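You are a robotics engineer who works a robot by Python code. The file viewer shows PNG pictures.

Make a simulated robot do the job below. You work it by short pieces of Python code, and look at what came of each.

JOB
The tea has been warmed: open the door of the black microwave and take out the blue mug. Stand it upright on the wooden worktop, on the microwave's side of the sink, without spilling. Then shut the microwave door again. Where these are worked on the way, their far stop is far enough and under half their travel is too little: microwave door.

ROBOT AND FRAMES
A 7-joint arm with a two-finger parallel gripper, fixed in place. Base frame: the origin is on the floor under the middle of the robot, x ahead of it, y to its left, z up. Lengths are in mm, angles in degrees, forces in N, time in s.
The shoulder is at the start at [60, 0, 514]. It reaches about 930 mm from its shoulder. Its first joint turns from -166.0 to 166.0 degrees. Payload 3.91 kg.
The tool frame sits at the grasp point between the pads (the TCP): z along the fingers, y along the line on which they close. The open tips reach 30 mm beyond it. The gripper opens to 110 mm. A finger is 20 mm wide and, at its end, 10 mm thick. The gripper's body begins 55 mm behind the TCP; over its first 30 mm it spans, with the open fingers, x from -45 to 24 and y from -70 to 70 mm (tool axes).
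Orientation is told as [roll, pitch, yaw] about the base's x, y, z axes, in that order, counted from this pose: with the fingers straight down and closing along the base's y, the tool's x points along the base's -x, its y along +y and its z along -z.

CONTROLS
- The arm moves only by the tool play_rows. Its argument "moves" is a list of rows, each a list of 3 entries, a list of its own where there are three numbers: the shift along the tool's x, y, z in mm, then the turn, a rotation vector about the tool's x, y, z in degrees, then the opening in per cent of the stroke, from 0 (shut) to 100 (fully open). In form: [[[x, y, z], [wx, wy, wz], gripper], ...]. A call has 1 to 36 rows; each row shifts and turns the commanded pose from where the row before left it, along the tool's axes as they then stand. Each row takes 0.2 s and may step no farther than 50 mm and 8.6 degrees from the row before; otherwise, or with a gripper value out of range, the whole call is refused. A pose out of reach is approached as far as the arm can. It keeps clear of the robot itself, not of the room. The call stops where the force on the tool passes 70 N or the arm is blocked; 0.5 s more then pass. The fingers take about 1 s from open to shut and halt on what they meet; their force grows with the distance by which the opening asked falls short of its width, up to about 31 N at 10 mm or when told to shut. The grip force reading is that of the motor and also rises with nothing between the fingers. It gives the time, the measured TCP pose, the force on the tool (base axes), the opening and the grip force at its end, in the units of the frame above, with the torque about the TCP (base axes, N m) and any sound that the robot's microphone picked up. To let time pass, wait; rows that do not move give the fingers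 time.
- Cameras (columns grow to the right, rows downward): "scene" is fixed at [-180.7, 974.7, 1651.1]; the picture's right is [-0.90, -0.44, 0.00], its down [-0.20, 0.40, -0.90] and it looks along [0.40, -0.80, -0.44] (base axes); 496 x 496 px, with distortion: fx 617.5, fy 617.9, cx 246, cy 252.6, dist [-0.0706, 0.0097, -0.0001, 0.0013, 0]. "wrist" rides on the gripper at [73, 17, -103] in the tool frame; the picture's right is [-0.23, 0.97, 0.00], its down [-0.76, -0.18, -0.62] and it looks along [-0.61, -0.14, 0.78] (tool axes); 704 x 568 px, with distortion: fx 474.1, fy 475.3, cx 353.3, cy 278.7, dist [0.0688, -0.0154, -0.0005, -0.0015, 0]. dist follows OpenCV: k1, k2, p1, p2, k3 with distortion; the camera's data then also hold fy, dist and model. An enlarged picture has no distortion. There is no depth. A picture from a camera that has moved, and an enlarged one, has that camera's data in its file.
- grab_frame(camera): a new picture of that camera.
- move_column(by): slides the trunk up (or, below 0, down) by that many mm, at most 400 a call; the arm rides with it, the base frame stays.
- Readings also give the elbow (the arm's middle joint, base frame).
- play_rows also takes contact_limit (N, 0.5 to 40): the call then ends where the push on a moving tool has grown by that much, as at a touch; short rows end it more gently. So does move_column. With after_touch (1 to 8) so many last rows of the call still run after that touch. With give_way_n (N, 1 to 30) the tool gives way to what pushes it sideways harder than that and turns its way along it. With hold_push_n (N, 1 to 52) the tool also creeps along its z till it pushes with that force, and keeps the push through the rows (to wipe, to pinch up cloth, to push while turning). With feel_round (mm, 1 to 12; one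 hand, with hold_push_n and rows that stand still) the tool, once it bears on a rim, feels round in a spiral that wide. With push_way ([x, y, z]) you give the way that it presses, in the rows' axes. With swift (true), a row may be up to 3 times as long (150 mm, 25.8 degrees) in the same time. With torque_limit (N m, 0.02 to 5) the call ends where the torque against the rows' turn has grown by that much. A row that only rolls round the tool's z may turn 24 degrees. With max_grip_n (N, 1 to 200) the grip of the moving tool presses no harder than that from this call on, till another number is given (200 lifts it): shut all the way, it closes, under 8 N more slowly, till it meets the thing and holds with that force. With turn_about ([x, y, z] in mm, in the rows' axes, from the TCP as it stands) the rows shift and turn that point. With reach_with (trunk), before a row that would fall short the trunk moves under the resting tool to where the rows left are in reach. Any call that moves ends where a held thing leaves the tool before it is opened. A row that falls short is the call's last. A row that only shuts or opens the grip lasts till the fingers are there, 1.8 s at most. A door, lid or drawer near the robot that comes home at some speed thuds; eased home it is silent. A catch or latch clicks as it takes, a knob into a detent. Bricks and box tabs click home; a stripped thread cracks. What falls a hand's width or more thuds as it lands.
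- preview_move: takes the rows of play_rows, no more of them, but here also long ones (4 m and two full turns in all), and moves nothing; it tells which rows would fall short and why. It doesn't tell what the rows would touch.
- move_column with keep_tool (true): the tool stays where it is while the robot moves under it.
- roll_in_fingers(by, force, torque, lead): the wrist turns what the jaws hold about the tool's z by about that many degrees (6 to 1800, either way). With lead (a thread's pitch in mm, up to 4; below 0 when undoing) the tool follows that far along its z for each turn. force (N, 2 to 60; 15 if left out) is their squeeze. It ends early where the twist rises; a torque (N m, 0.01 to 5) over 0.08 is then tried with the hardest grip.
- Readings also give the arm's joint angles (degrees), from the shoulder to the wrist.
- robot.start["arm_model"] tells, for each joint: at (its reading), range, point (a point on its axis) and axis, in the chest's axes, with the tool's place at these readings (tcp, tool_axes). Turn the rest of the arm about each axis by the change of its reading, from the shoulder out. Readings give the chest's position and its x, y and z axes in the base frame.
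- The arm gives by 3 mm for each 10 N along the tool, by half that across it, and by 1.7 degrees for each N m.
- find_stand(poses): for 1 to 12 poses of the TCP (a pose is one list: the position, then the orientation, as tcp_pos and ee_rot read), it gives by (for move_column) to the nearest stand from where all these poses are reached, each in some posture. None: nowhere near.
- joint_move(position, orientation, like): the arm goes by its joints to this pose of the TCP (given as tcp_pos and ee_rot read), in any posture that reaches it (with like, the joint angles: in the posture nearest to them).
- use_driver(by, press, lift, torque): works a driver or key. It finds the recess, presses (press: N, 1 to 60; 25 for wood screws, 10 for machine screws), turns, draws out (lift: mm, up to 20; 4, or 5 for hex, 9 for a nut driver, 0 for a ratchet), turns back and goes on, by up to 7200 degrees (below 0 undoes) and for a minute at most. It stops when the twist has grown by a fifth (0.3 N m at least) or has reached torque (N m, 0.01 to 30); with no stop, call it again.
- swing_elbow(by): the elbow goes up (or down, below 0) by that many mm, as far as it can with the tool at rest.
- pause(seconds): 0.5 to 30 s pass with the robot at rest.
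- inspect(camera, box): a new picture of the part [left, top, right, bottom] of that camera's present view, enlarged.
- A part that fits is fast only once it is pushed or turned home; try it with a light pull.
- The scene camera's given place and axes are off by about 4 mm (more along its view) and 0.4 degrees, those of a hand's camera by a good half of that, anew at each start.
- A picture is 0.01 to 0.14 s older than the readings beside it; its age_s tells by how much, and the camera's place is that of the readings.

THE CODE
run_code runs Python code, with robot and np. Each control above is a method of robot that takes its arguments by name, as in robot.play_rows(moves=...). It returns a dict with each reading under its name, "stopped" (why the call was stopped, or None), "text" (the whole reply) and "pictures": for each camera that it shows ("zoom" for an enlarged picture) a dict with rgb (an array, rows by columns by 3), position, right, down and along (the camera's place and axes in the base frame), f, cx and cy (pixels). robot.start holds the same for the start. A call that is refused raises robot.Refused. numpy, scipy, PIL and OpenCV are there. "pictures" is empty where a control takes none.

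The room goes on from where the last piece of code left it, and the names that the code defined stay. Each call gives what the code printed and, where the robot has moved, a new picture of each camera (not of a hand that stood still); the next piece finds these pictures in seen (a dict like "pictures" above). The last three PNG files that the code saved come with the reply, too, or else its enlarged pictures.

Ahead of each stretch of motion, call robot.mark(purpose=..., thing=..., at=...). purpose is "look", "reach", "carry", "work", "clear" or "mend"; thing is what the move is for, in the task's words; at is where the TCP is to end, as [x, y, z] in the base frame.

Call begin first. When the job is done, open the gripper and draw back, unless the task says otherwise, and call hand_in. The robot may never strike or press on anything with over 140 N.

Request:
begin()

```text
The code runs in /workdir/runs/start0.
time: 0.0
tcp_pos: [336.7, -13.9, 831.3]
ee_rot: [0.0, 0.0, 0.0]
contact_force: [0.3, -0.7, -0.3]
moment: [0.0, 0.0, 0.01]
finger_gap: 109.9
grasp_force: 0.0
joint angles: [-10.3, -11.7, -9.9, 82.6, -2.0, 108.9, 0.0]
elbow: [23.4, -13.8, 889.5]
trunk travel left (down, up): [-69.0, 121.0]
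chest position: [-0.3, 1.6, 514.1]
chest axes: [[1.0, 0.0, -0.0004], [0.0, 1.0, -0.001], [0.0004, 0.001, 1.0]]
at 0 s; pictures: scene, wrist
```

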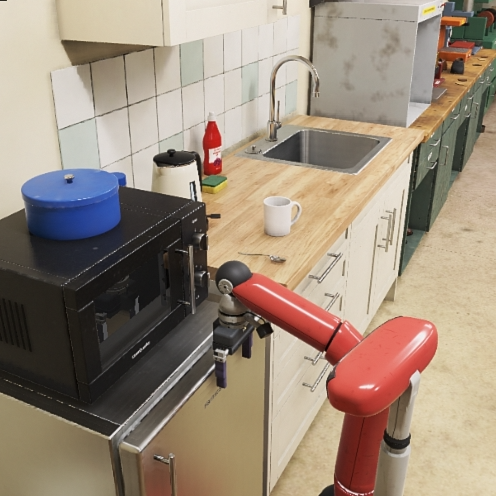

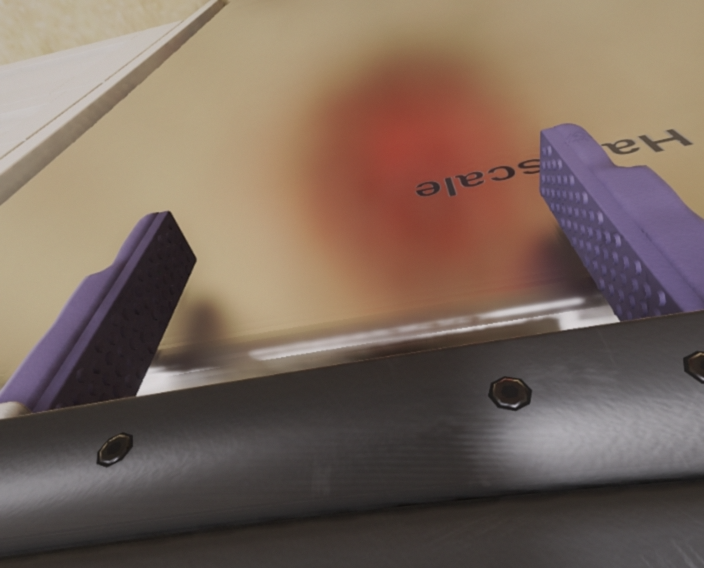

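```python
import pprint
s=robot.start
for k,v in s.items():
    if k!='pictures': print(k, v if k!='arm_model' else '')
pprint.pprint(s['arm_model'])
for c,p in s['pictures'].items():
    print(c,{k:v for k,v in p.items() if k!='rgb'})
r=robot.inspect(camera='scene',box=[0,150,250,400])
print(r['text'])
r=robot.inspect(camera='scene',box=[140,200,260,320])
r=robot.inspect(camera='scene',box=[150,100,400,350])
```

```text
stopped None
text time: 0.0
tcp_pos: [336.7, -13.9, 831.3]
ee_rot: [0.0, 0.0, 0.0]
contact_force: [0.3, -0.7, -0.3]
moment: [0.0, 0.0, 0.01]
finger_gap: 109.9
grasp_force: 0.0
joint angles: [-10.3, -11.7, -9.9, 82.6, -2.0, 108.9, 0.0]
elbow: [23.4, -13.8, 889.5]
trunk travel left (down, up): [-69.0, 121.0]
chest position: [-0.3, 1.6, 514.1]
chest axes: [[1.0, 0.0, -0.0004], [0.0, 1.0, -0.001], [0.0004, 0.001, 1.0]]
time 0.0
tcp_pos [336.7, -13.9, 831.3]
ee_rot [0.0, 0.0, 0.0]
contact_force [0.3, -0.7, -0.3]
moment [0.0, 0.0, 0.01]
finger_gap 109.9
grasp_force 0.0
joint angles [-10.3, -11.7, -9.9, 82.6, -2.0, 108.9, 0.0]
elbow [23.4, -13.8, 889.5]
trunk travel left (down, up) [-69.0, 121.0]
chest position [-0.3, 1.6, 514.1]
chest axes [[1.0, 0.0, -0.0004], [0.0, 1.0, -0.001], [0.0004, 0.001, 1.0]]
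arm_model 
{'at': [-10.29, -11.71, -9.89, 82.61, -2.03, 108.93, -0.03],
 'axis': [[0.0004, 0.001, -1.0],
          [-0.1787, 0.9839, 0.0009],
          [-0.2, -0.0372, 0.9791],
          [-0.0105, 0.9993, 0.0358],
          [0.9459, -0.0017, 0.3246],
          [0.001, 1.0, 0.0022],
          [0.0001, 0.0022, -1.0]],
 'point': [[59.9, -0.3, -167.3],
           [59.8, -0.5, 0.2],
           [37.3, -4.7, 110.2],
           [22.2, -14.3, 374.4],
           [114.4, -15.9, 446.3],
           [336.7, -16.3, 522.5],
           [336.7, -16.1, 452.5]],
 'range': [[-164.0, 164.0],
           [-84.0, 118.0],
           [-147.0, 147.0],
           [2.0, 147.0],
           [-164.0, 164.0],
           [-115.0, 115.0],
           [-172.0, 172.0]],
 'slides': [False, False, False, False, False, False, False],
 'tcp': [336.7, -15.8, 317.5],
 'tool_axes': [[-1.0, 0.0006, -0.0001],
               [0.0006, 1.0, 0.0022],
               [0.0001, 0.0022, -1.0]]}
scene {'position': array([-180.7,  974.7, 1651.1]), 'right': array([-0.8971, -0.4419,  0.    ]), 'down': array([-0.1952,  0.3963, -0.8971]), 'along': array([ 0.3965, -0.8048, -0.4418]), 'f': 617.5, 'cx': 246.0, 'cy': 252.6, 'fy': 617.9, 'dist': array([-0.0706,  0.0097, -0.0001,  0.0013,  0.    ]), 'model': 'radial', 'age_s': 0.092}
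wrist {'position': array([266.2,   2.3, 933.4]), 'right': array([ 2.269e-01,  9.739e-01, -3.000e-04]), 'down': array([ 0.7616, -0.1772,  0.6233]), 'along': array([ 0.6071, -0.1416, -0.7819]), 'f': 474.1, 'cx': 353.3, 'cy': 278.7, 'fy': 475.3, 'dist': array([ 0.0688, -0.0154, -0.0005, -0.0015,  0.    ]), 'model': 'radial', 'age_s': 0.02}
1.95 times; it has an f, cx and cy of its own
at 0 s; pictures: 002_zoom.png, 003_zoom.png, 004_zoom.png
```

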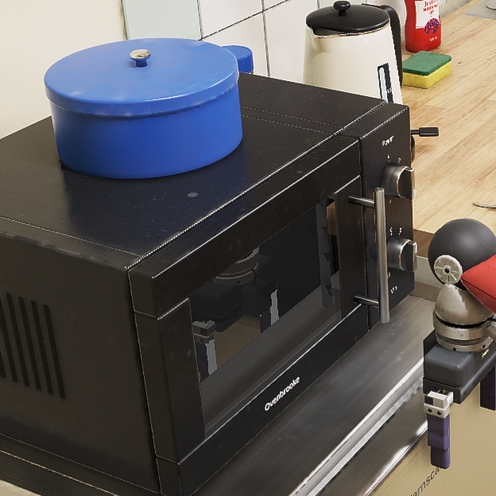

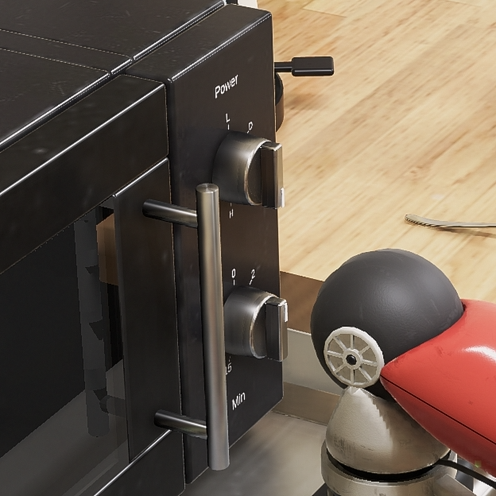

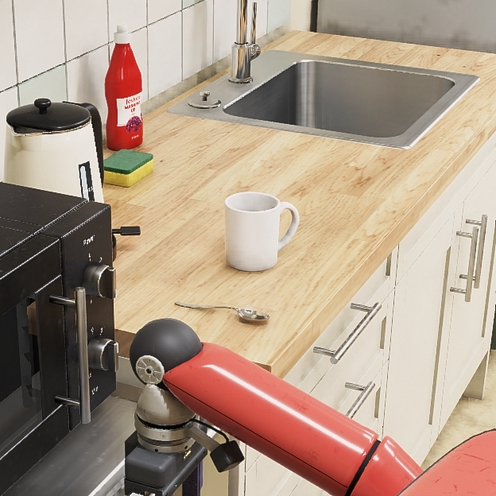

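```python
import cv2
from PIL import Image
from scipy.spatial.transform import Rotation as Rot
np.set_printoptions(precision=1,suppress=True)
def ray(p,u,v):
    f=p['f'];fy=p.get('fy',f)
    K=np.array([[f,0,p['cx']],[0,fy,p['cy']],[0,0,1.]])
    d=np.array(p['dist'],float) if p.get('dist') is not None else np.zeros(5)
    x,y=cv2.undistortPoints(np.array([[[u,v]]],float),K,d)[0,0]
    r=x*np.array(p['right'])+y*np.array(p['down'])+np.array(p['along'])
    return np.array(p['position'],float),r/np.linalg.norm(r)
def hit(p,u,v,ax,val):
    o,r=ray(p,u,v); return o+r*(val-o[ax])/r[ax]
def proj(p,P):
    P=np.atleast_2d(np.array(P,float))-np.array(p['position'])
    C=np.stack([P@np.array(p['right']),P@np.array(p['down']),P@np.array(p['along'])],1)
    f=p['f'];fy=p.get('fy',f)
    K=np.array([[f,0,p['cx']],[0,fy,p['cy']],[0,0,1.]])
    d=np.array(p['dist'],float) if p.get('dist') is not None else np.zeros(5)
    return cv2.projectPoints(C,np.zeros(3),np.zeros(3),K,d)[0][:,0]
def tri(obs):
    A=np.zeros((3,3));b=np.zeros(3);rs=[]
    for p,u,v in obs:
        o,r=ray(p,u,v);M=np.eye(3)-np.outer(r,r);A+=M;b+=M@o;rs.append((o,M))
    X=np.linalg.solve(A,b)
    return X,[float(np.linalg.norm(M@(X-o))) for o,M in rs]
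S0=robot.start['pictures']['scene'];W0=robot.start['pictures']['wrist']
def zoom(cam,box,name=None,scale=2):
    r=robot.inspect(camera=cam,box=box);p=r['pictures']['zoom']
    if name: Image.fromarray(p['rgb']).resize((p['rgb'].shape[1]*scale,p['rgb'].shape[0]*scale),Image.LANCZOS).save(name)
    return p
Z1=zoom('scene',[0,0,496,496],'a.png')
Z2=zoom('scene',[40,280,290,496],'b.png')
Z3=zoom('scene',[220,250,466,496],'c.png')
for z in (Z1,Z2,Z3): print({k:v for k,v in z.items() if k!='rgb'},z['rgb'].shape)
```

```text
{'position': array([-180.7,  974.7, 1651.1]), 'right': array([-0.9, -0.4,  0. ]), 'down': array([-0.2,  0.4, -0.9]), 'along': array([ 0.4, -0.8, -0.4]), 'f': 603.2, 'cx': 246.4, 'cy': 252.4, 'age_s': 0.092} (496, 496, 3)
{'position': array([-180.7,  974.7, 1651.1]), 'right': array([-0.9, -0.4,  0. ]), 'down': array([-0.2,  0.4, -0.9]), 'along': array([ 0.4, -0.8, -0.4]), 'f': 1201.9, 'cx': 409.5, 'cy': -7.2, 'age_s': 0.092} (496, 496, 3)
{'position': array([-180.7,  974.7, 1651.1]), 'right': array([-0.9, -0.4,  0. ]), 'down': array([-0.2,  0.4, -0.9]), 'along': array([ 0.4, -0.8, -0.4]), 'f': 1222.2, 'cx': 52.4, 'cy': 5.1, 'age_s': 0.092} (496, 496, 3)
at 0 s; pictures: a.png, b.png, c.png
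```

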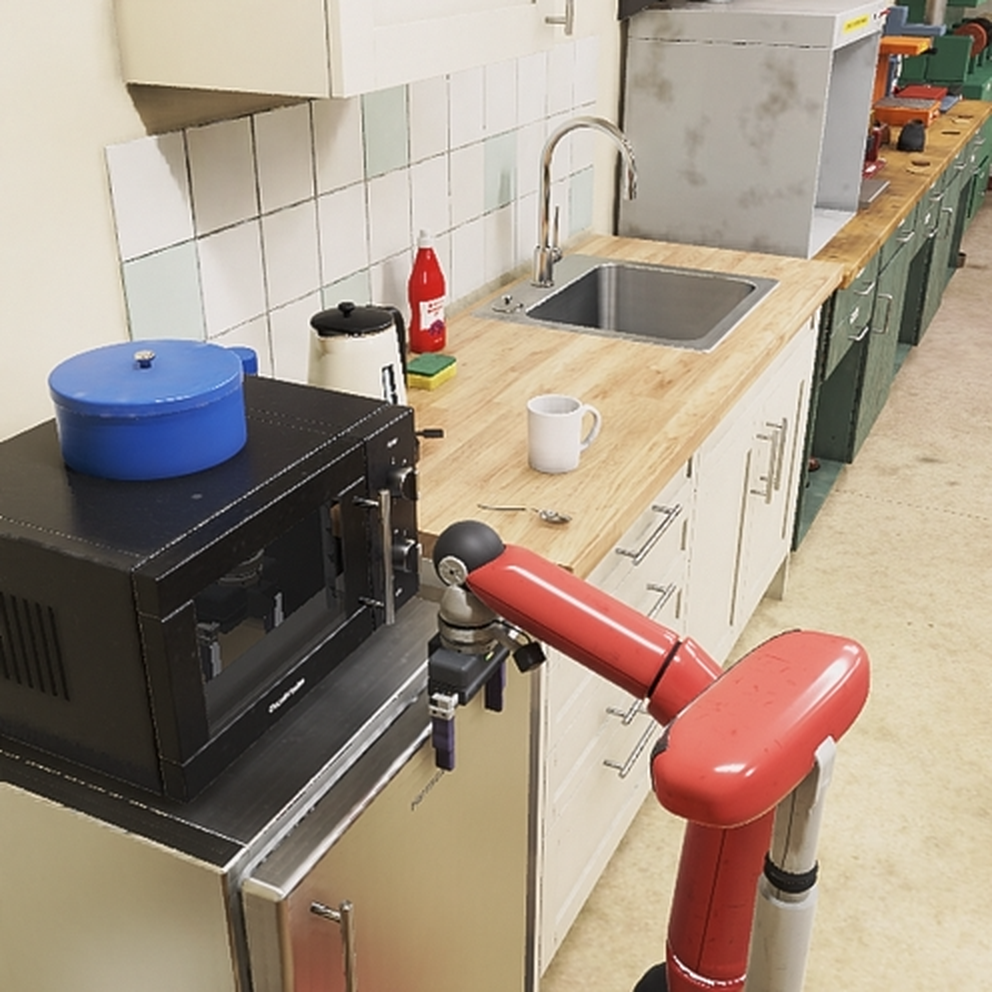

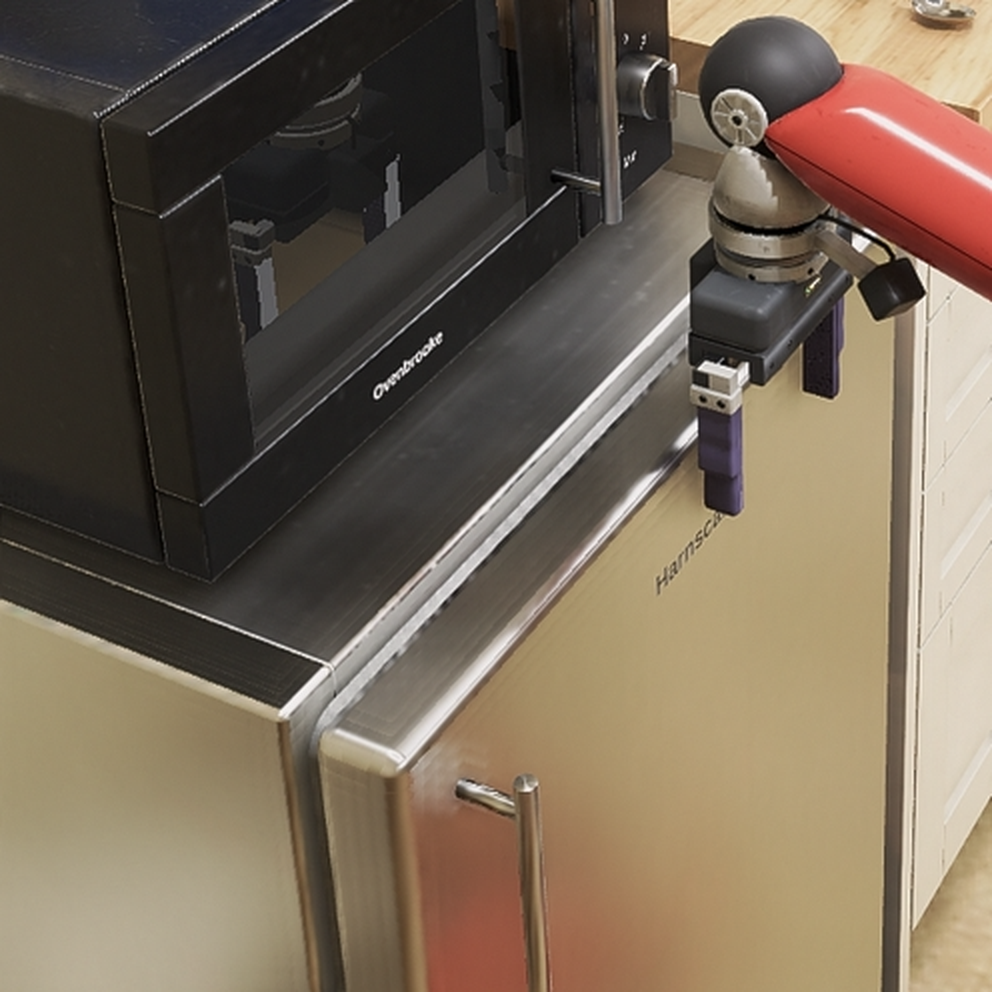

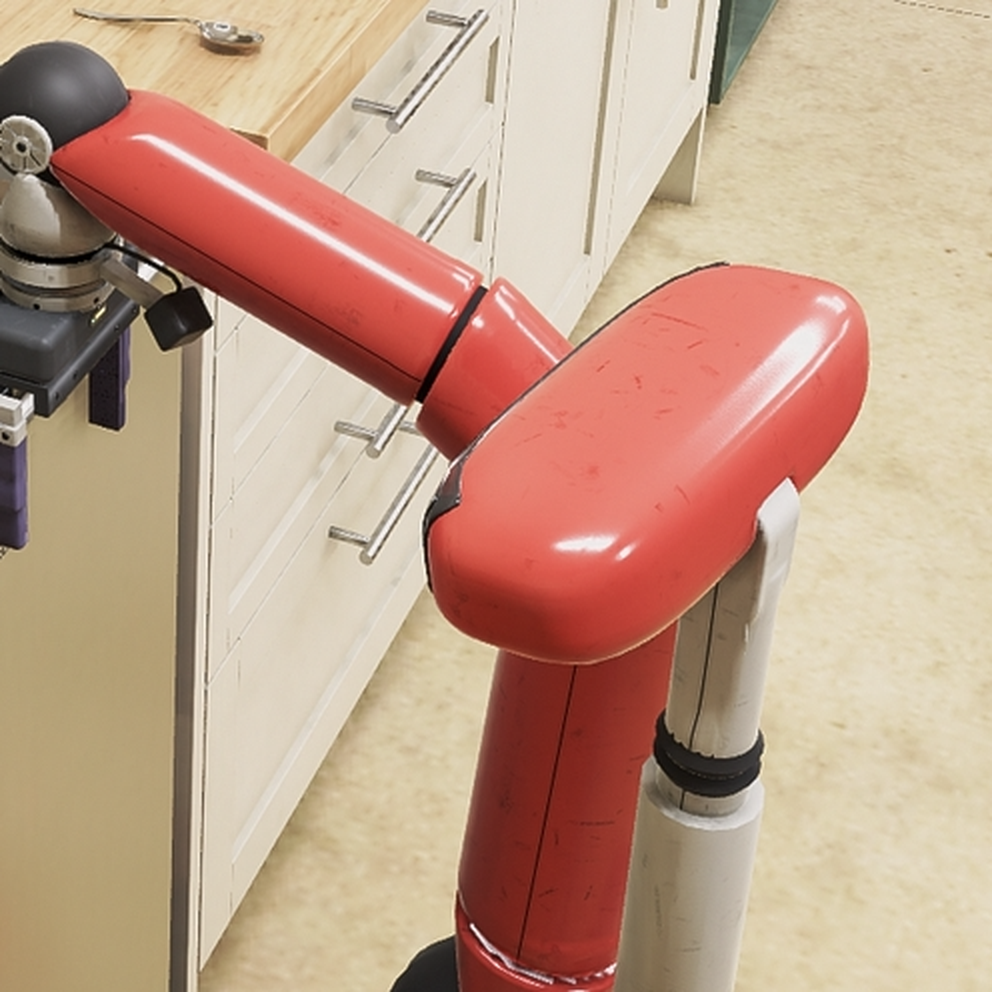

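```python
Z4=zoom('scene',[175,340,257,422],'a.png')
Z5=zoom('scene',[80,270,162,352],'b.png')
Z6=zoom('scene',[150,236,232,318],'c.png')
print(hit(Z3,695/2,203/2,2,0))
for z in (850,880,900,920):
    print(z,[hit(Z1,u/2,v/2,2,z) for u,v in [(572,567),(845,265),(420,531),(590,235)]])
print(tri([(Z2,660/2,582/2),(W0,662,139)]))
```

```text
[  349.2 -1860.8     0. ]
850 [array([ 356.9, -360.4,  850. ]), array([  346.5, -2104. ,   850. ]), array([ 594.5, -361.7,  850. ]), array([ 1041.3, -2111.3,   850. ])]
880 [array([ 336.8, -310.4,  880. ]), array([  326.8, -1988.7,   880. ]), array([ 565.5, -311.7,  880. ]), array([  995.5, -1995.7,   880. ])]
900 [array([ 323.4, -277.1,  900. ]), array([  313.6, -1911.9,   900. ]), array([ 546.2, -278.3,  900. ]), array([  965. , -1918.7,   900. ])]
920 [array([ 310. , -243.7,  920. ]), array([  300.4, -1835. ,   920. ]), array([ 526.8, -244.9,  920. ]), array([  934.5, -1841.6,   920. ])]
(array([352.6,  86.9, 779.7]), [0.8942044992408481, 0.8942044992406103])
at 0 s; pictures: a.png, b.png, c.png
```

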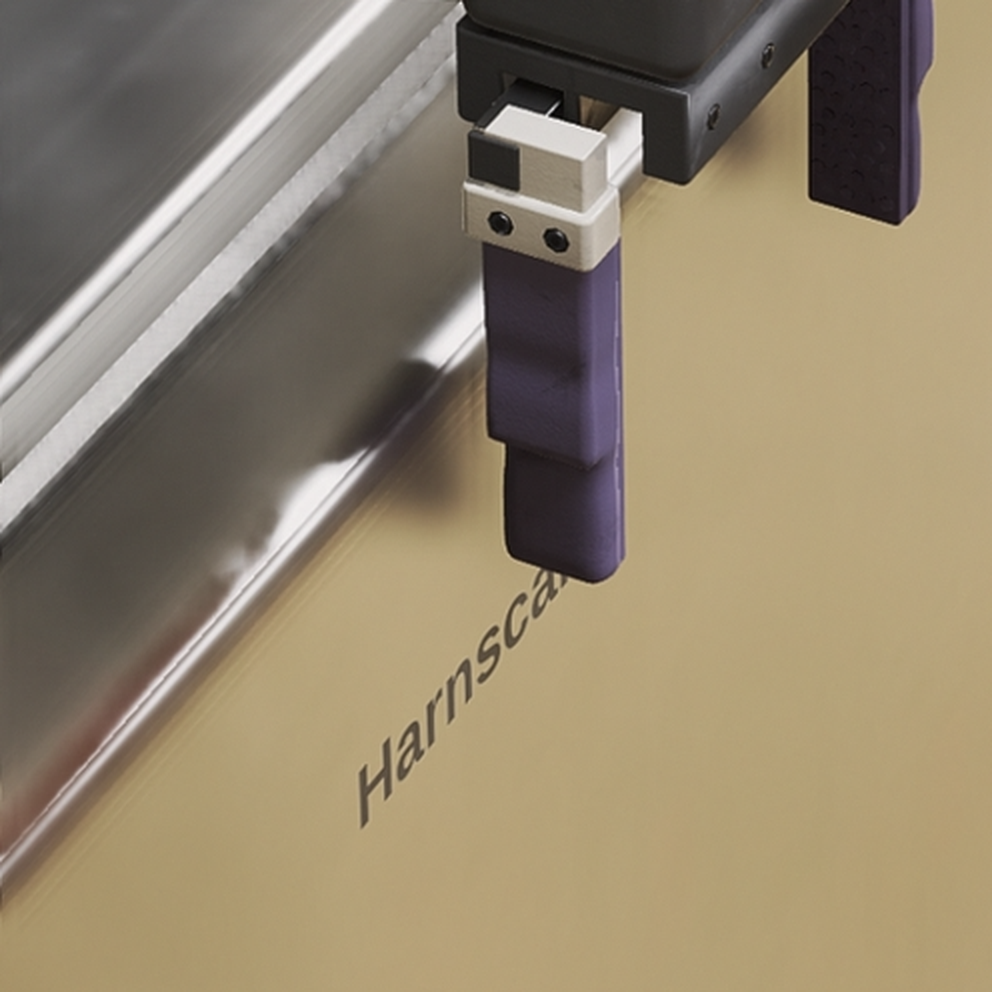

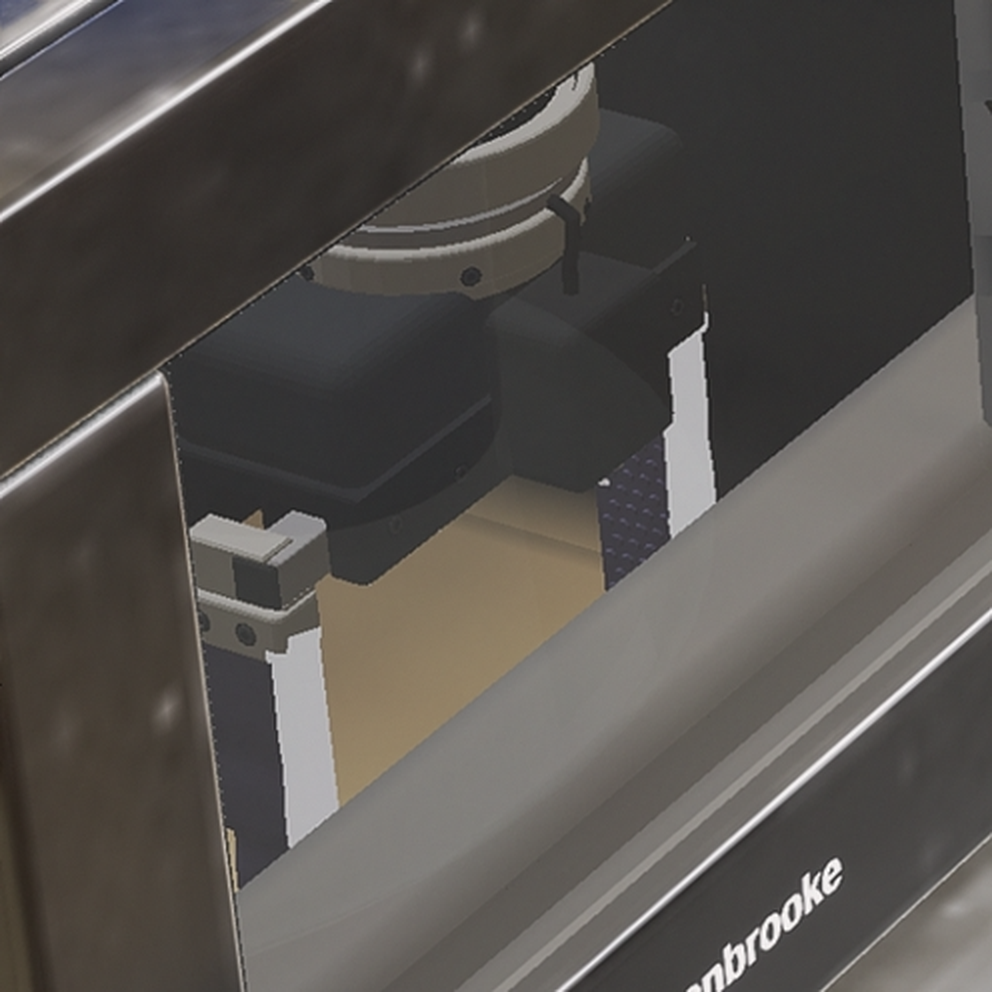

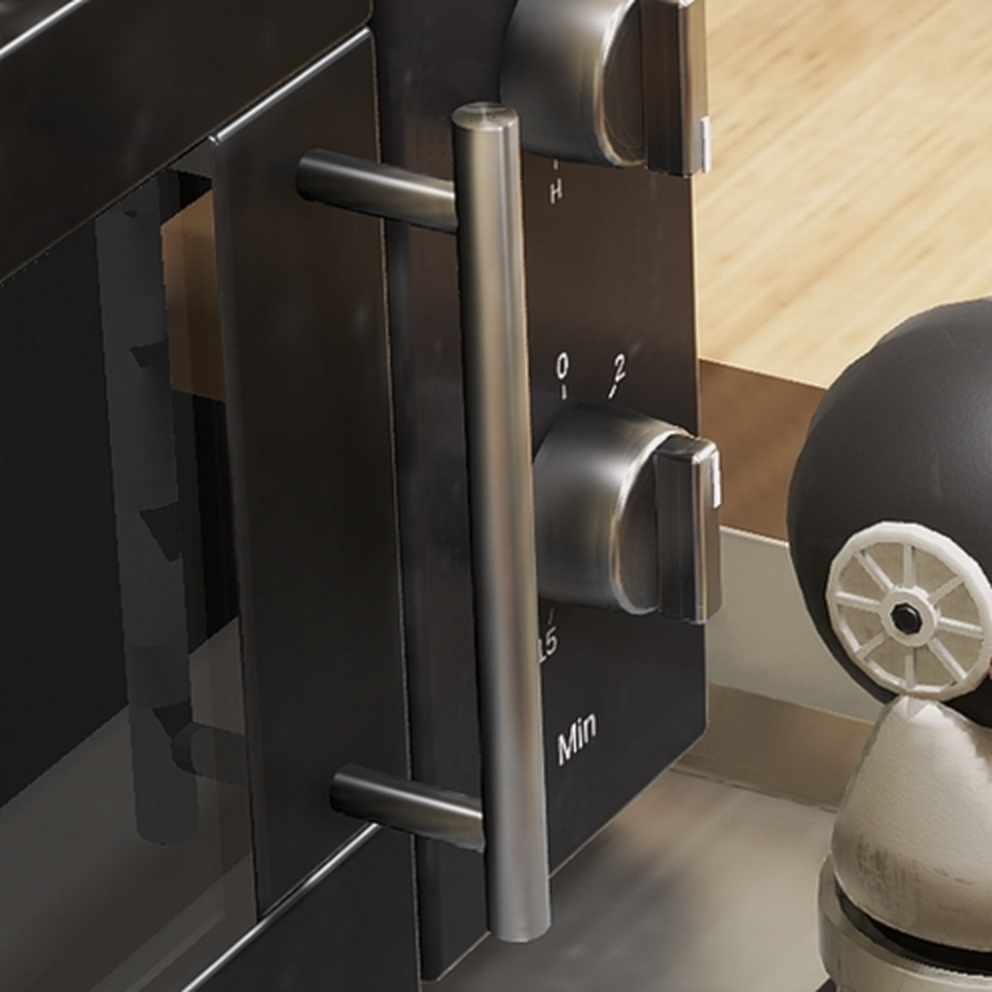

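```python
P=hit(Z4,528/2,231/2,0,336.7);print('screw mid',P)
for ax in (1,2): print(hit(Z5,223.5/2,628.5/2,ax,P[ax]))
print('finger tips',proj(Z4,[[326.7,-68.9,801.3],[346.7,-68.9,801.3],[326.7,41.1,801.3],[346.7,51.1,801.3]])*2)
# fridge top corner
print('fridge corner',hit(Z2,405/2,770/2,0,354))
for z in (840,850,860,870):
    print(z,'mw bottom',hit(Z2,211/2,582/2,2,z),hit(Z2,672/2,155/2,2,z),hit(Z2,165/2,563/2,2,z),hit(Z2,0,505/2,2,z))
```

```text
screw mid [336.7  54.4 884.3]
[650.5  54.4 886.1]
[652.4  52.2 884.3]
finger tips [[889.2 255.5]
 [796.  228. ]
 [620.9 584.8]
 [496.4 585.3]]
fridge corner [354.  317.  845.1]
840 mw bottom [521.3 248.7 840. ] [ 522.1 -229.6  840. ] [551.9 247.4 840. ] [661.5 249.1 840. ]
850 mw bottom [512.6 257.6 850. ] [ 513.5 -214.8  850. ] [542.9 256.4 850. ] [651.1 258.1 850. ]
860 mw bottom [503.9 266.6 860. ] [ 504.8 -199.9  860. ] [533.9 265.3 860. ] [640.7 267.  860. ]
870 mw bottom [495.3 275.5 870. ] [ 496.1 -185.1  870. ] [524.8 274.3 870. ] [630.3 276.  870. ]
at 0 s; pictures: none, as the robot has not moved
```

```python
Z7=zoom('scene',[40,250,122,332],'a.png')
Z8=zoom('scene',[145,185,227,267],'b.png')
Z9=zoom('scene',[50,345,132,427],'c.png')
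for X in (494,502):
    print('X',X)
    a=hit(Z6,308/2,174/2,0,X);b=hit(Z6,341/2,788/2,0,X);print('posts',a,b)
    yy=(a[1]+b[1])/2
    print('bar top',hit(Z6,485/2,116/2,1,yy),'bot',hit(Z6,521/2,928/2,1,yy))
    print('door right edge',hit(Z6,372/2,30/2,0,X),hit(Z6,422/2,985/2,0,X))
    print('door TL',hit(Z2,150/2,137/2,0,X),'BL',hit(Z2,211/2,582/2,0,X),'BR',hit(Z6,707/2,730/2,0,X))
    print('knob',hit(Z6,564/2,392/2,0,X),hit(Z6,556/2,163/2,0,X))
```

```text
X 494
posts [ 494.   -44.9 1059.4] [494.  -44.4 930.5]
bar top [ 455.6  -44.6 1079.3] bot [455.7 -44.6 909.9]
door right edge [ 494.   -68.6 1078.3] [494.  -68.9 872.9]
door TL [ 494.   275.5 1120.7] BL [494.  276.8 871.5] BR [ 494.  -182.   871.1]
knob [ 494.  -130.7  974.4] [ 494.  -131.1 1024.1]
X 502
posts [ 502.   -57.  1052.4] [502.  -56.5 922. ]
bar top [ 463.2  -56.7 1072.5] bot [463.2 -56.7 901.1]
door right edge [ 502.   -81.  1071.5] [502.  -81.2 863.7]
door TL [ 502.   267.3 1114.4] BL [502.  268.6 862.2] BR [ 502.  -195.7  861.9]
knob [ 502.  -143.8  966.4] [ 502.  -144.2 1016.6]
at 0 s; pictures: a.png, b.png, c.png
```

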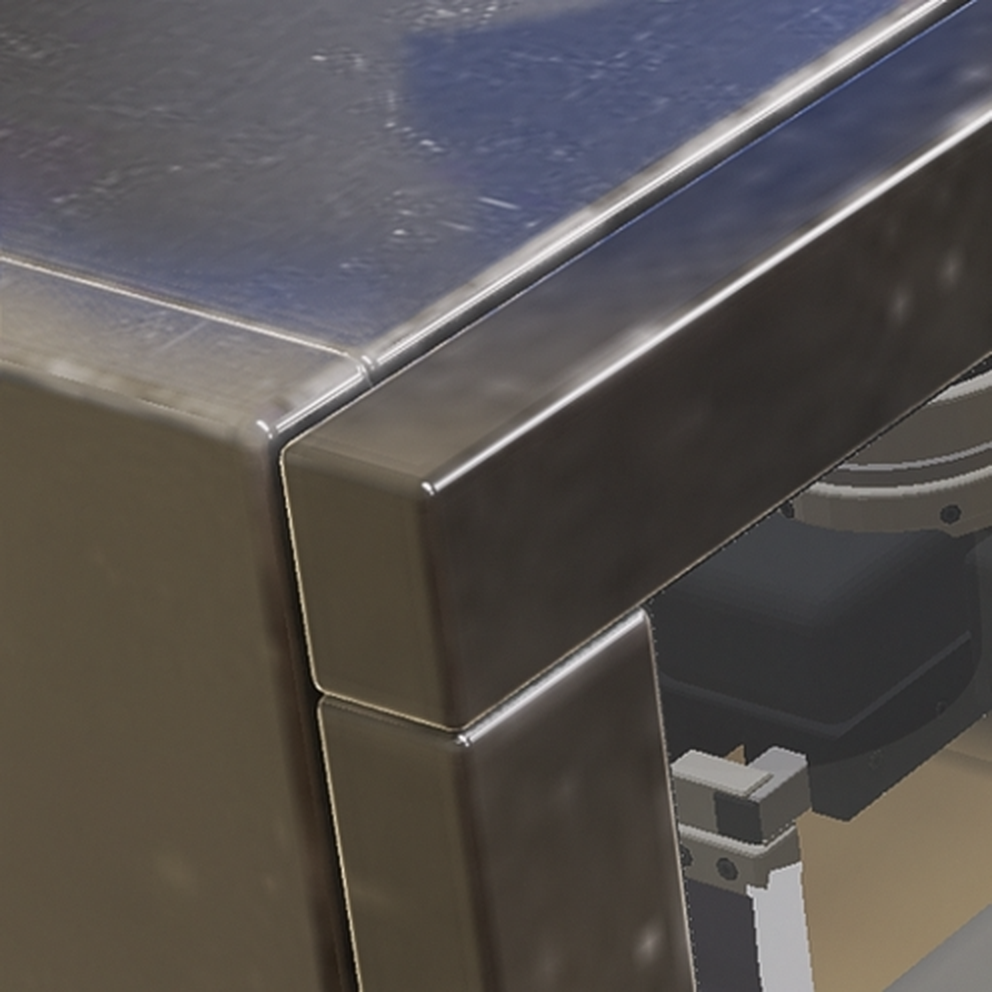

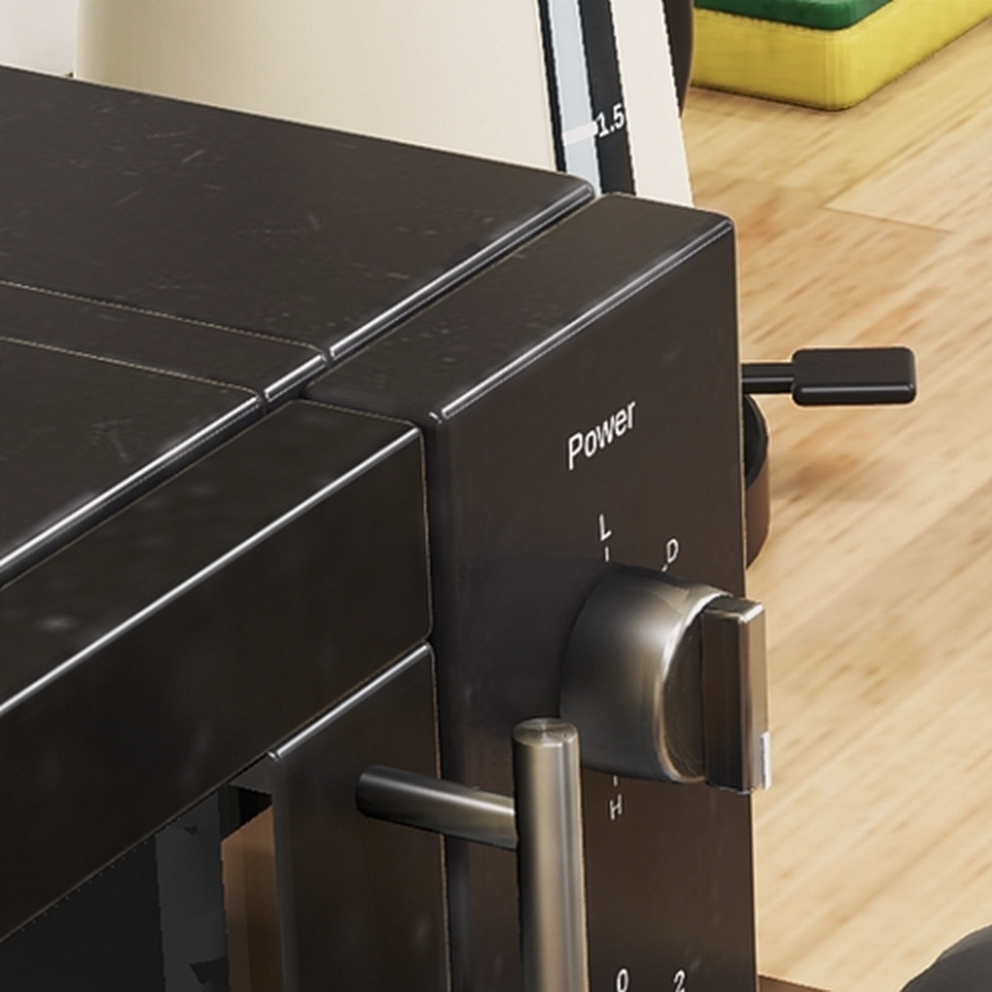

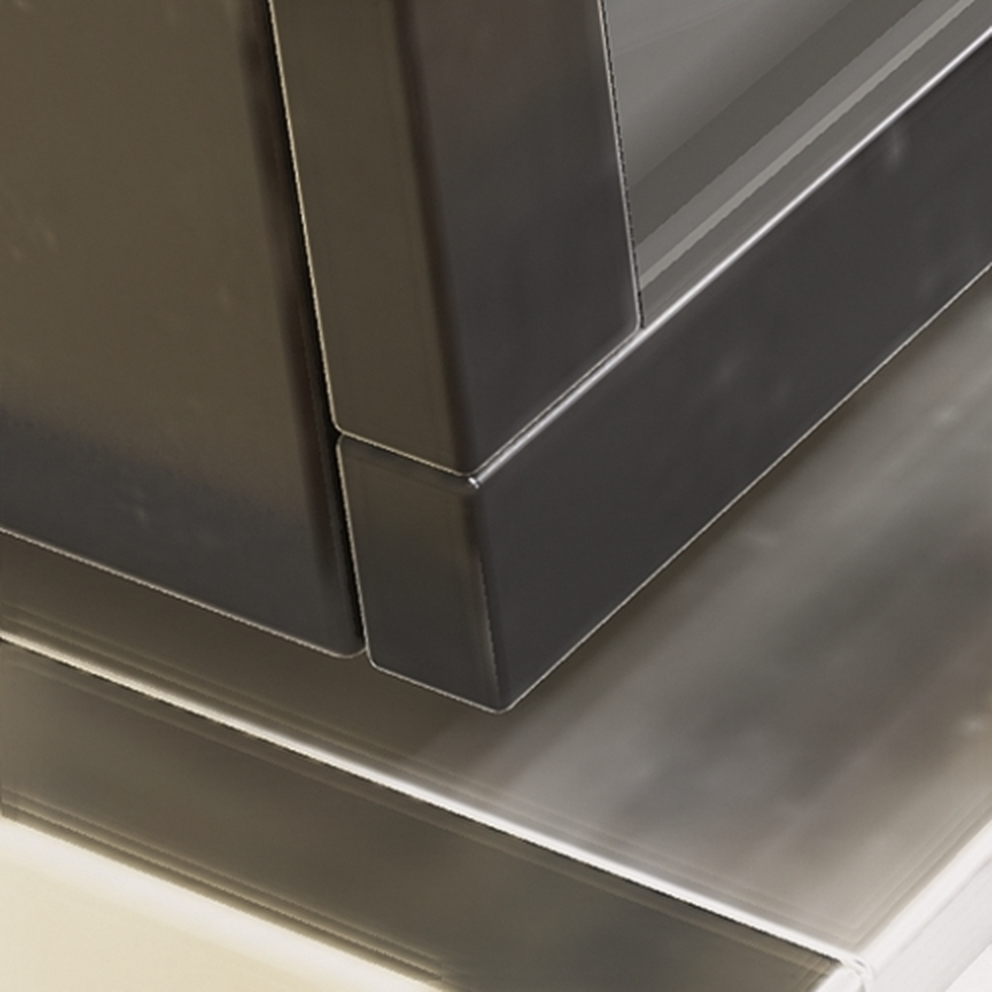

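```python
AM=robot.start['arm_model']
q0=np.array(AM['at']);AX=np.array(AM['axis']);PT=np.array(AM['point']);RNG=np.array(AM['range'])
TCP0=np.array(AM['tcp']);TA=np.array(AM['tool_axes']).T
def fk(q,chest=(-0.3,1.6,514.1)):
    R=np.eye(3);t=np.array(chest,float);pts=[];axs=[]
    for i in range(7):
        pts.append(R@PT[i]+t);axs.append(R@AX[i])
        Ri=Rot.from_rotvec(AX[i]/np.linalg.norm(AX[i])*np.radians(q[i]-q0[i])).as_matrix()
        t=t+R@(PT[i]-Ri@PT[i]);R=R@Ri
    return R@TCP0+t,R@TA,np.array(pts),np.array(axs)
R0=np.diag([-1.,1,-1])
def Rof(rpy): return Rot.from_euler('xyz',rpy,degrees=True).as_matrix()@R0
def rpy(R): return Rot.from_matrix(R@R0.T).as_euler('xyz',degrees=True)
def Rtool(yaw,down,roll=0):
    # roll 0: camera on top
    y,d=np.radians([yaw,down])
    z=np.array([np.cos(y)*np.cos(d),np.sin(y)*np.cos(d),-np.sin(d)])
    x=np.array([np.cos(y)*np.sin(d),np.sin(y)*np.sin(d),np.cos(d)])
    return np.stack([x,np.cross(z,x),z],1)@Rot.from_euler('z',roll,degrees=True).as_matrix()
print(fk(np.zeros(7)))
for nm,(u,v) in dict(post=(790,900),posttop=(822,745),ring=(790,875),headtop=(775,700),headfront=(712,680),headback=(835,740)).items():
    print(nm,hit(Z1,u/2,v/2,1,0))
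for z in (1000,1050,1100):
    print(z,[hit(Z1,u/2,v/2,2,z) for u,v in [(655,760),(720,795),(800,632),(865,660)]])
print(proj(Z1,fk(q0)[2])*2)
```

```text
(array([  59.2,    0.3, 1439.3]), array([[ 1., -0., -0.],
       [ 0.,  1., -0.],
       [ 0.,  0.,  1.]]), array([[  59.6,    1.3,  346.8],
       [  59.5,    1.1,  514.3],
       [  59.4,    1. ,  626.7],
       [  97.4,    0.8,  888.7],
       [  59.3,    0.7,  999.3],
       [  59.3,    0.4, 1234.3],
       [  59.3,    0.4, 1304.3]]), array([[ 0.,  0., -1.],
       [-0.,  1.,  0.],
       [-0., -0.,  1.],
       [ 0.,  1.,  0.],
       [-0., -0.,  1.],
       [ 0.,  1.,  0.],
       [-0., -0.,  1.]]))
post [-42.    0.  736.3]
posttop [-50.8   0.  936.7]
ring [-38.4   0.  768.7]
headtop [ -1.6   0.  973.3]
headfront [ 60.9   0.  977.3]
headback [-61.9   0.  946.3]
1000 [array([  61.1,  170.2, 1000. ]), array([  -1.9,  189.8, 1000. ]), array([  -1.7,  -88.1, 1000. ]), array([ -70.1,  -65.4, 1000. ])]
1050 [array([  42.6,  232. , 1050. ]), array([ -15.6,  250.1, 1050. ]), array([ -15.4,   -6.5, 1050. ]), array([ -78.6,   14.4, 1050. ])]
1100 [array([  24. ,  293.8, 1100. ]), array([ -29.4,  310.4, 1100. ]), array([ -29.2,   75.1, 1100. ]), array([ -87.1,   94.3, 1100. ])]
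[[ 670.7 1116.3]
 [ 680.4 1017.7]
 [ 708.1  951.3]
 [ 746.2  756.9]
 [ 663.7  673.3]
 [ 467.5  560. ]
 [ 468.   616.9]]
at 0 s; pictures: none, as the robot has not moved
```

```python
cur={'p':np.array(s['tcp_pos'],float),'R':Rof(s['ee_rot']),'q':np.array(s['joint angles']),'chest':np.array(s['chest position'])}
def rows_of(poses,p=None,R=None):
    p=cur['p'] if p is None else p;R=cur['R'] if R is None else R
    rows=[]
    for P,Rn,g in poses:
        P=np.array(P,float)
        rows.append([[float(x) for x in R.T@(P-p)],[float(x) for x in Rot.from_matrix(R.T@Rn).as_rotvec(degrees=True)],float(g)])
        p,R=P,Rn
    return rows
def Rz(a): return Rot.from_euler('z',a,degrees=True).as_matrix()
HG=np.array([525,272,0.]);H0=np.array([458,-50,1000.])
def handle(a): return HG+Rz(-a)@(H0-HG)
for roll in (0,180):
  for down in (0,30):
    poses=[([320,-14,900],cur['R'],60),(H0-Rtool(0,down,roll)[:,2]*70,Rtool(0,down,roll),60)]+[(handle(a),Rtool(-a*0.5,down,roll),0) for a in range(0,101,10)]
    r=robot.preview_move(moves=rows_of(poses));print(roll,down,r['text'])
print(r.keys())
```

```text
0 0 would fall short: row 1, 2, 8, 9, 10, 11, 12, 13 (row 1: joint 6 at its end (1 is at the shoulder); short by 35.0 mm and 0.0 degrees; the last pose is in reach with the trunk moved by 50.0 mm; with reach_with the robot looks for a place from which the rows are in reach)
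0 30 would fall short: row 1, 2, 8, 9, 10, 11, 12, 13 (row 1: joint 6 at its end (1 is at the shoulder); short by 35.0 mm and 0.0 degrees; no clear posture reaches the last pose from here; with reach_with the robot looks for a place from which the rows are in reach)
180 0 would fall short: row 1, 8, 9, 10, 11, 12, 13 (row 1: joint 6 at its end (1 is at the shoulder); short by 35.0 mm and 0.0 degrees; the last pose is in reach with the trunk moved by 50.0 mm; with reach_with the robot looks for a place from which the rows are in reach)
180 30 would fall short: row 1, 2, 8, 9, 10, 11, 12, 13 (row 1: joint 6 at its end (1 is at the shoulder); short by 35.0 mm and 0.0 degrees; no clear posture reaches the last pose from here; with reach_with the robot looks for a place from which the rows are in reach)
dict_keys(['stopped', 'text', 'would fall short', 'pictures'])
at 0 s; pictures: scene, wrist
```

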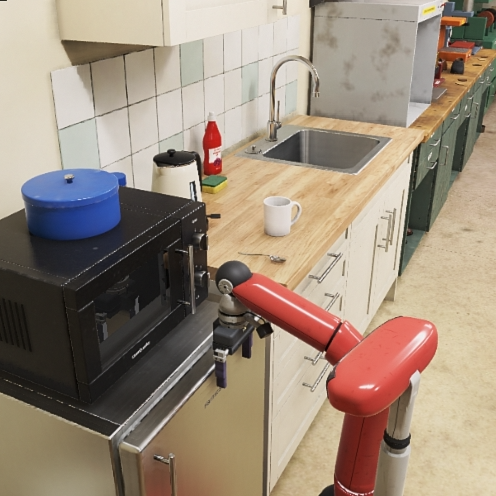

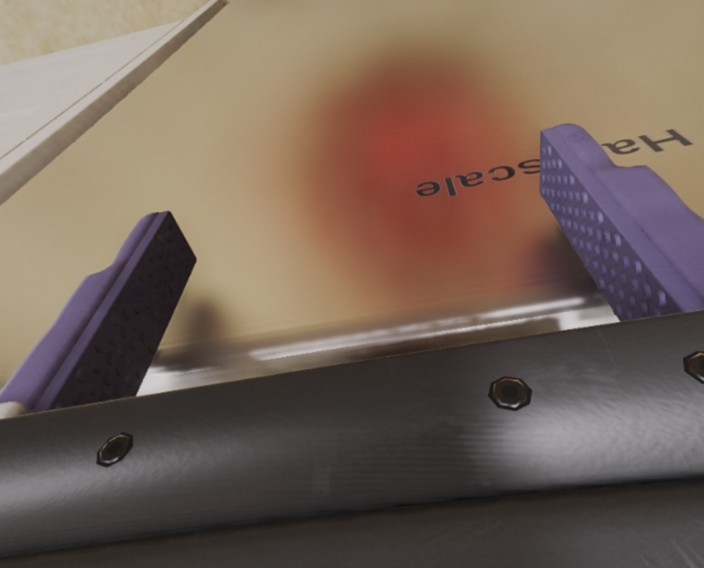

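```python
import time
t=time.time()
def fs(P,R):
    r=robot.find_stand(poses=[[float(x) for x in list(P)+list(rpy(R))]]);return r
r=fs(H0,Rtool(0,0));print(r,time.time()-t)
```

```text
code8:6: UserWarning: Gimbal lock detected. Setting third angle to zero since it is not possible to uniquely determine all angles.
  r=fs(H0,Rtool(0,0));print(r,time.time()-t)
{'stopped': None, 'text': 'by: 0.0', 'by': 0.0, 'pictures': {}} 0.15417909622192383
at 0 s; pictures: scene, wrist
```

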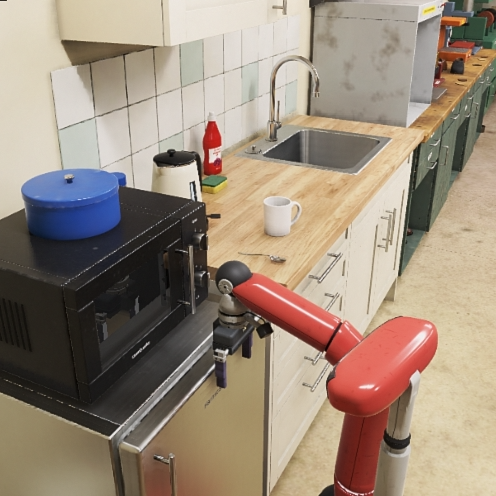

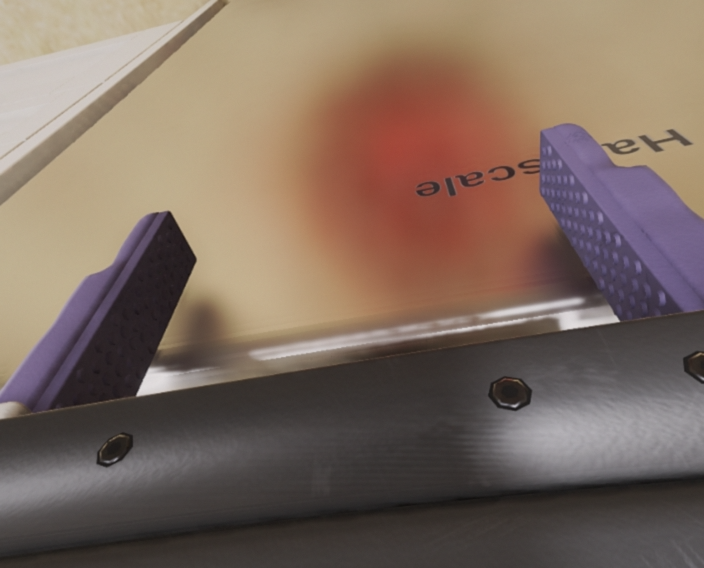

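```python
import warnings;warnings.filterwarnings('ignore')
t=time.time()
for z in (950,1030):
  print('z',z,' rel yaw: -20 0 20 40 60 80')
  for a in (0,20,35,50,65,80,95):
    out=[]
    for rel in (-20,0,20,40,60,80):
        P=handle(a);P[2]=z
        out.append(fs(P,Rtool(-a+rel,0.5))['by'])
    print(a,handle(a),out,round(time.time()-t))
    if time.time()-t>100: break
```

```text
z 950  rel yaw: -20 0 20 40 60 80
0 [ 458.  -50. 1000.] [0.0, 0.0, 0.0, 0.0, 0.0, 100.0] 1
20 [ 351.9   -7.7 1000. ] [0.0, 0.0, 0.0, 0.0, 0.0, 0.0] 2
35 [ 285.4   46.7 1000. ] [0.0, 0.0, 0.0, 0.0, 0.0, 0.0] 3
50 [ 235.3  116.3 1000. ] [None, 0.0, 0.0, 0.0, 0.0, 0.0] 4
65 [ 204.9  196.6 1000. ] [0.0, None, None, 100.0, None, 0.0] 6
80 [ 196.3  282.1 1000. ] [100.0, None, None, None, 0.0, 0.0] 7
95 [ 210.1  366.8 1000. ] [None, None, 100.0, None, None, 100.0] 8
z 1030  rel yaw: -20 0 20 40 60 80
0 [ 458.  -50. 1000.] [0.0, 0.0, 0.0, 100.0, 100.0, 100.0] 9
20 [ 351.9   -7.7 1000. ] [0.0, 0.0, 0.0, 0.0, 0.0, 0.0] 10
35 [ 285.4   46.7 1000. ] [0.0, 0.0, 0.0, 0.0, 0.0, 0.0] 12
50 [ 235.3  116.3 1000. ] [None, 100.0, 100.0, 100.0, 100.0, 0.0] 13
65 [ 204.9  196.6 1000. ] [100.0, None, None, None, None, None] 13
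80 [ 196.3  282.1 1000. ] [100.0, None, None, None, None, 100.0] 14
95 [ 210.1  366.8 1000. ] [None, None, None, None, None, 100.0] 15
at 0 s; pictures: scene, wrist
```

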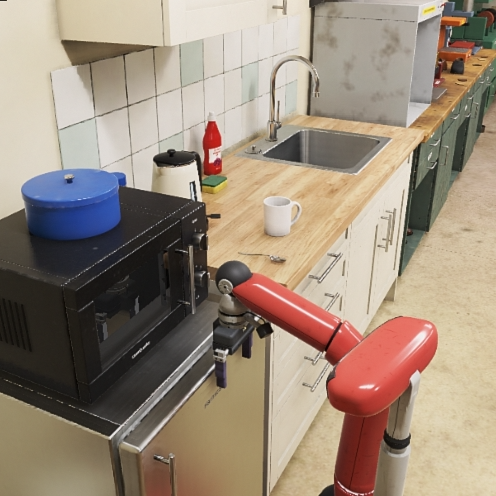

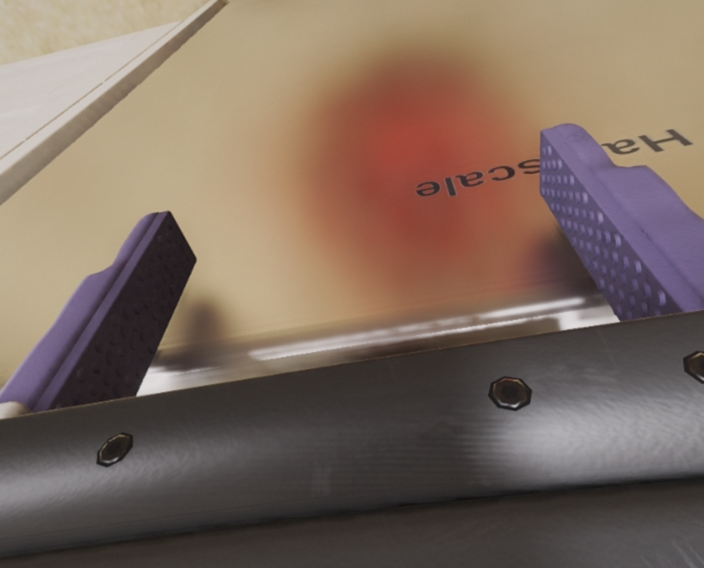

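```python
from scipy.optimize import least_squares
CH=np.array([-0.3,1.6,634.])
def err6(q,P,R,ch):
    p,Rr,pts,ax=fk(q,ch)
    return np.r_[P-p,Rot.from_matrix(R@Rr.T).as_rotvec()*200],pts,ax,p
def dls(q,P,R,ch=CH,it=30):
    q=np.array(q,float)
    for _ in range(it):
        e,pts,ax,p=err6(q,P,R,ch)
        if np.linalg.norm(e)<0.05:break
        J=np.vstack([np.cross(ax,p-pts).T,ax.T*200])
        dq=np.degrees(J.T@np.linalg.solve(J@J.T+25*np.eye(6),e))
        dq*=min(1,8/np.abs(dq).max())
        q=np.clip(q+dq,RNG[:,0],RNG[:,1])
    return q,np.linalg.norm(err6(q,P,R,ch)[0])
def swivel(pts):
    s_,e,w=pts[1],pts[3],pts[5];u=(w-s_)/np.linalg.norm(w-s_)
    ref=np.array([-1,0,0.0]);ref=ref-u*(ref@u);ref/=np.linalg.norm(ref)
    v=e-s_;return np.degrees(np.arctan2(v@np.cross(u,ref),v@ref))
def iksw(q,P,R,sw,ch=CH):
    def f(q):
        e,pts,_,_=err6(q,np.array(P,float),R,ch);return np.r_[e,(swivel(pts)-sw)*0.5]
    r=least_squares(f,np.array(q,float));return r.x,r.cost
keys=[('pre',[395,-50,990],Rtool(0,0)),('d0',handle(0),Rtool(0,0)),('d30',handle(30),Rtool(0,0)),('d60',handle(60),Rtool(0,0)),('d90',handle(90),Rtool(0,0)),('front',[420,60,970],Rtool(10,8)),('mug',[680,100,960],Rtool(10,8)),('place',[540,-400,965],Rtool(-40,8))]
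for sw in (20,45,70):
  print('swivel',sw)
  q=np.array([-40,-40,0,110,-70,40,-100.])
  for n,P,R in keys:
    q,c=iksw(q,P,R,sw);print(n,q,round(c,2),'elbow',fk(q,CH)[2][3])
for nm,(u,v) in dict(mug=(553,460),spoon0=(478,506),spoon1=(570,520),kettle=(365,440),sponge=(432,380),sink0=(476,316),sink1=(712,352)).items(): print(nm,hit(Z1,u/2,v/2,2,900))
```

```text
swivel 20
pre [ -33.7  -46.   -20.2  128.5  -87.8   18.8 -107.6] 0.0 elbow [-136.7 -145.8  919.8]
d0 [ -41.6  -37.2  -28.3  121.9 -101.    18.   -96. ] 0.0 elbow [ -77.9 -145.3  952.5]
d30 [ -18.7  -53.9    2.   130.9  -57.    23.9 -123.8] 0.0 elbow [-206.5  -87.8  885.1]
d60 [  -6.   -59.9   30.   124.   -34.1   37.2 -124.4] 0.0 elbow [-248.4  -12.3  850.2]
d90 [  13.3  -54.2   55.6  104.4  -28.    46.2 -114.5] 0.0 elbow [-216.8   98.2  870.6]
front [ -24.4  -35.6   -7.5  125.4  -50.2   11.5 -133.6] 0.0 elbow [-108.9  -81.   960.6]
mug [  27.3    7.9   40.5   92.4 -100.4    3.6  -84.3] 0.0 elbow [ 141.7  -13.9 1001.1]
place [  97.8   51.   111.1   92.1 -115.8   52.3 -115.9] 0.0 elbow [  56.1 -283.6  880.3]
swivel 45
pre [ -59.9  -54.4  -24.6  128.5  -95.9   41.9 -109.1] 0.0 elbow [ -69.7 -253.1  879.8]
d0 [ -68.1  -48.4  -34.4  121.9 -103.3   40.1 -105.7] 0.0 elbow [ -17.1 -247.7  906. ]
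d30 [ -45.9  -54.    -2.1  131.   -78.7   45.8 -108.4] 0.0 elbow [-134.7 -201.5  884.9]
d60 [ -28.6  -49.2   29.9  124.   -59.9   54.1 -102.7] 0.0 elbow [-179.4 -107.8  903.8]
d90 [ -0.3 -37.8  62.4 104.4 -54.3  59.8 -95.3] 0.0 elbow [-156.6   33.4  940.6]
front [ -58.1  -41.1  -21.2  125.4  -83.    33.  -109.6] 0.0 elbow [ -44.7 -192.6  939.6]
mug [-124.1  -23.8  -93.6   92.4 -101.5   22.1 -100.1] 0.0 elbow [ 176.9 -104.9  975.7]
place [ -91.5  -66.3  -55.6   92.1 -127.    68.2 -127. ] 0.0 elbow [  99.9 -332.3  804. ]
swivel 70
pre [ -82.9  -63.5  -24.1  128.5 -102.6   64.8 -113.7] 0.0 elbow [  35.5 -318.3  831.8]
d0 [ -89.6  -60.3  -33.5  121.9 -109.    61.7 -113.7] 0.0 elbow [  78.4 -308.7  847. ]
d30 [ -72.7  -55.5   -5.7  131.   -89.2   69.  -105.5] 0.0 elbow [ -22.1 -274.4  877.2]
d60 [-55.9 -39.4  23.4 124.  -74.6  75.2 -93. ] 0.0 elbow [ -71.1 -165.2  945.5]
d90 [-18.1 -20.8  63.  104.4 -72.4  78.1 -85.5] 0.0 elbow [-62.2  -3.2 990.3]
front [ -85.5  -50.1  -27.6  125.4  -93.8   55.8 -108.7] 0.0 elbow [  56.  -265.4  899.9]
mug [-126.6  -41.1  -77.6   92.4 -109.8   40.1 -109.8] 0.0 elbow [ 232.3 -169.7  921.7]
place [-103.5  -79.3  -41.1   92.1 -140.4   81.7 -140.3] 0.0 elbow [ 168.6 -345.6  731.9]
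mug [ 479.4 -572.7  900. ]
spoon0 [ 510.4 -380.9  900. ]
spoon1 [ 377.3 -398.   900. ]
kettle [ 777.3 -512.3  900. ]
sponge [ 813.4 -797.7  900. ]
sink0 [  914.6 -1170.1   900. ]
sink1 [  410.3 -1165.9   900. ]
at 0 s; pictures: none, as the robot has not moved
```

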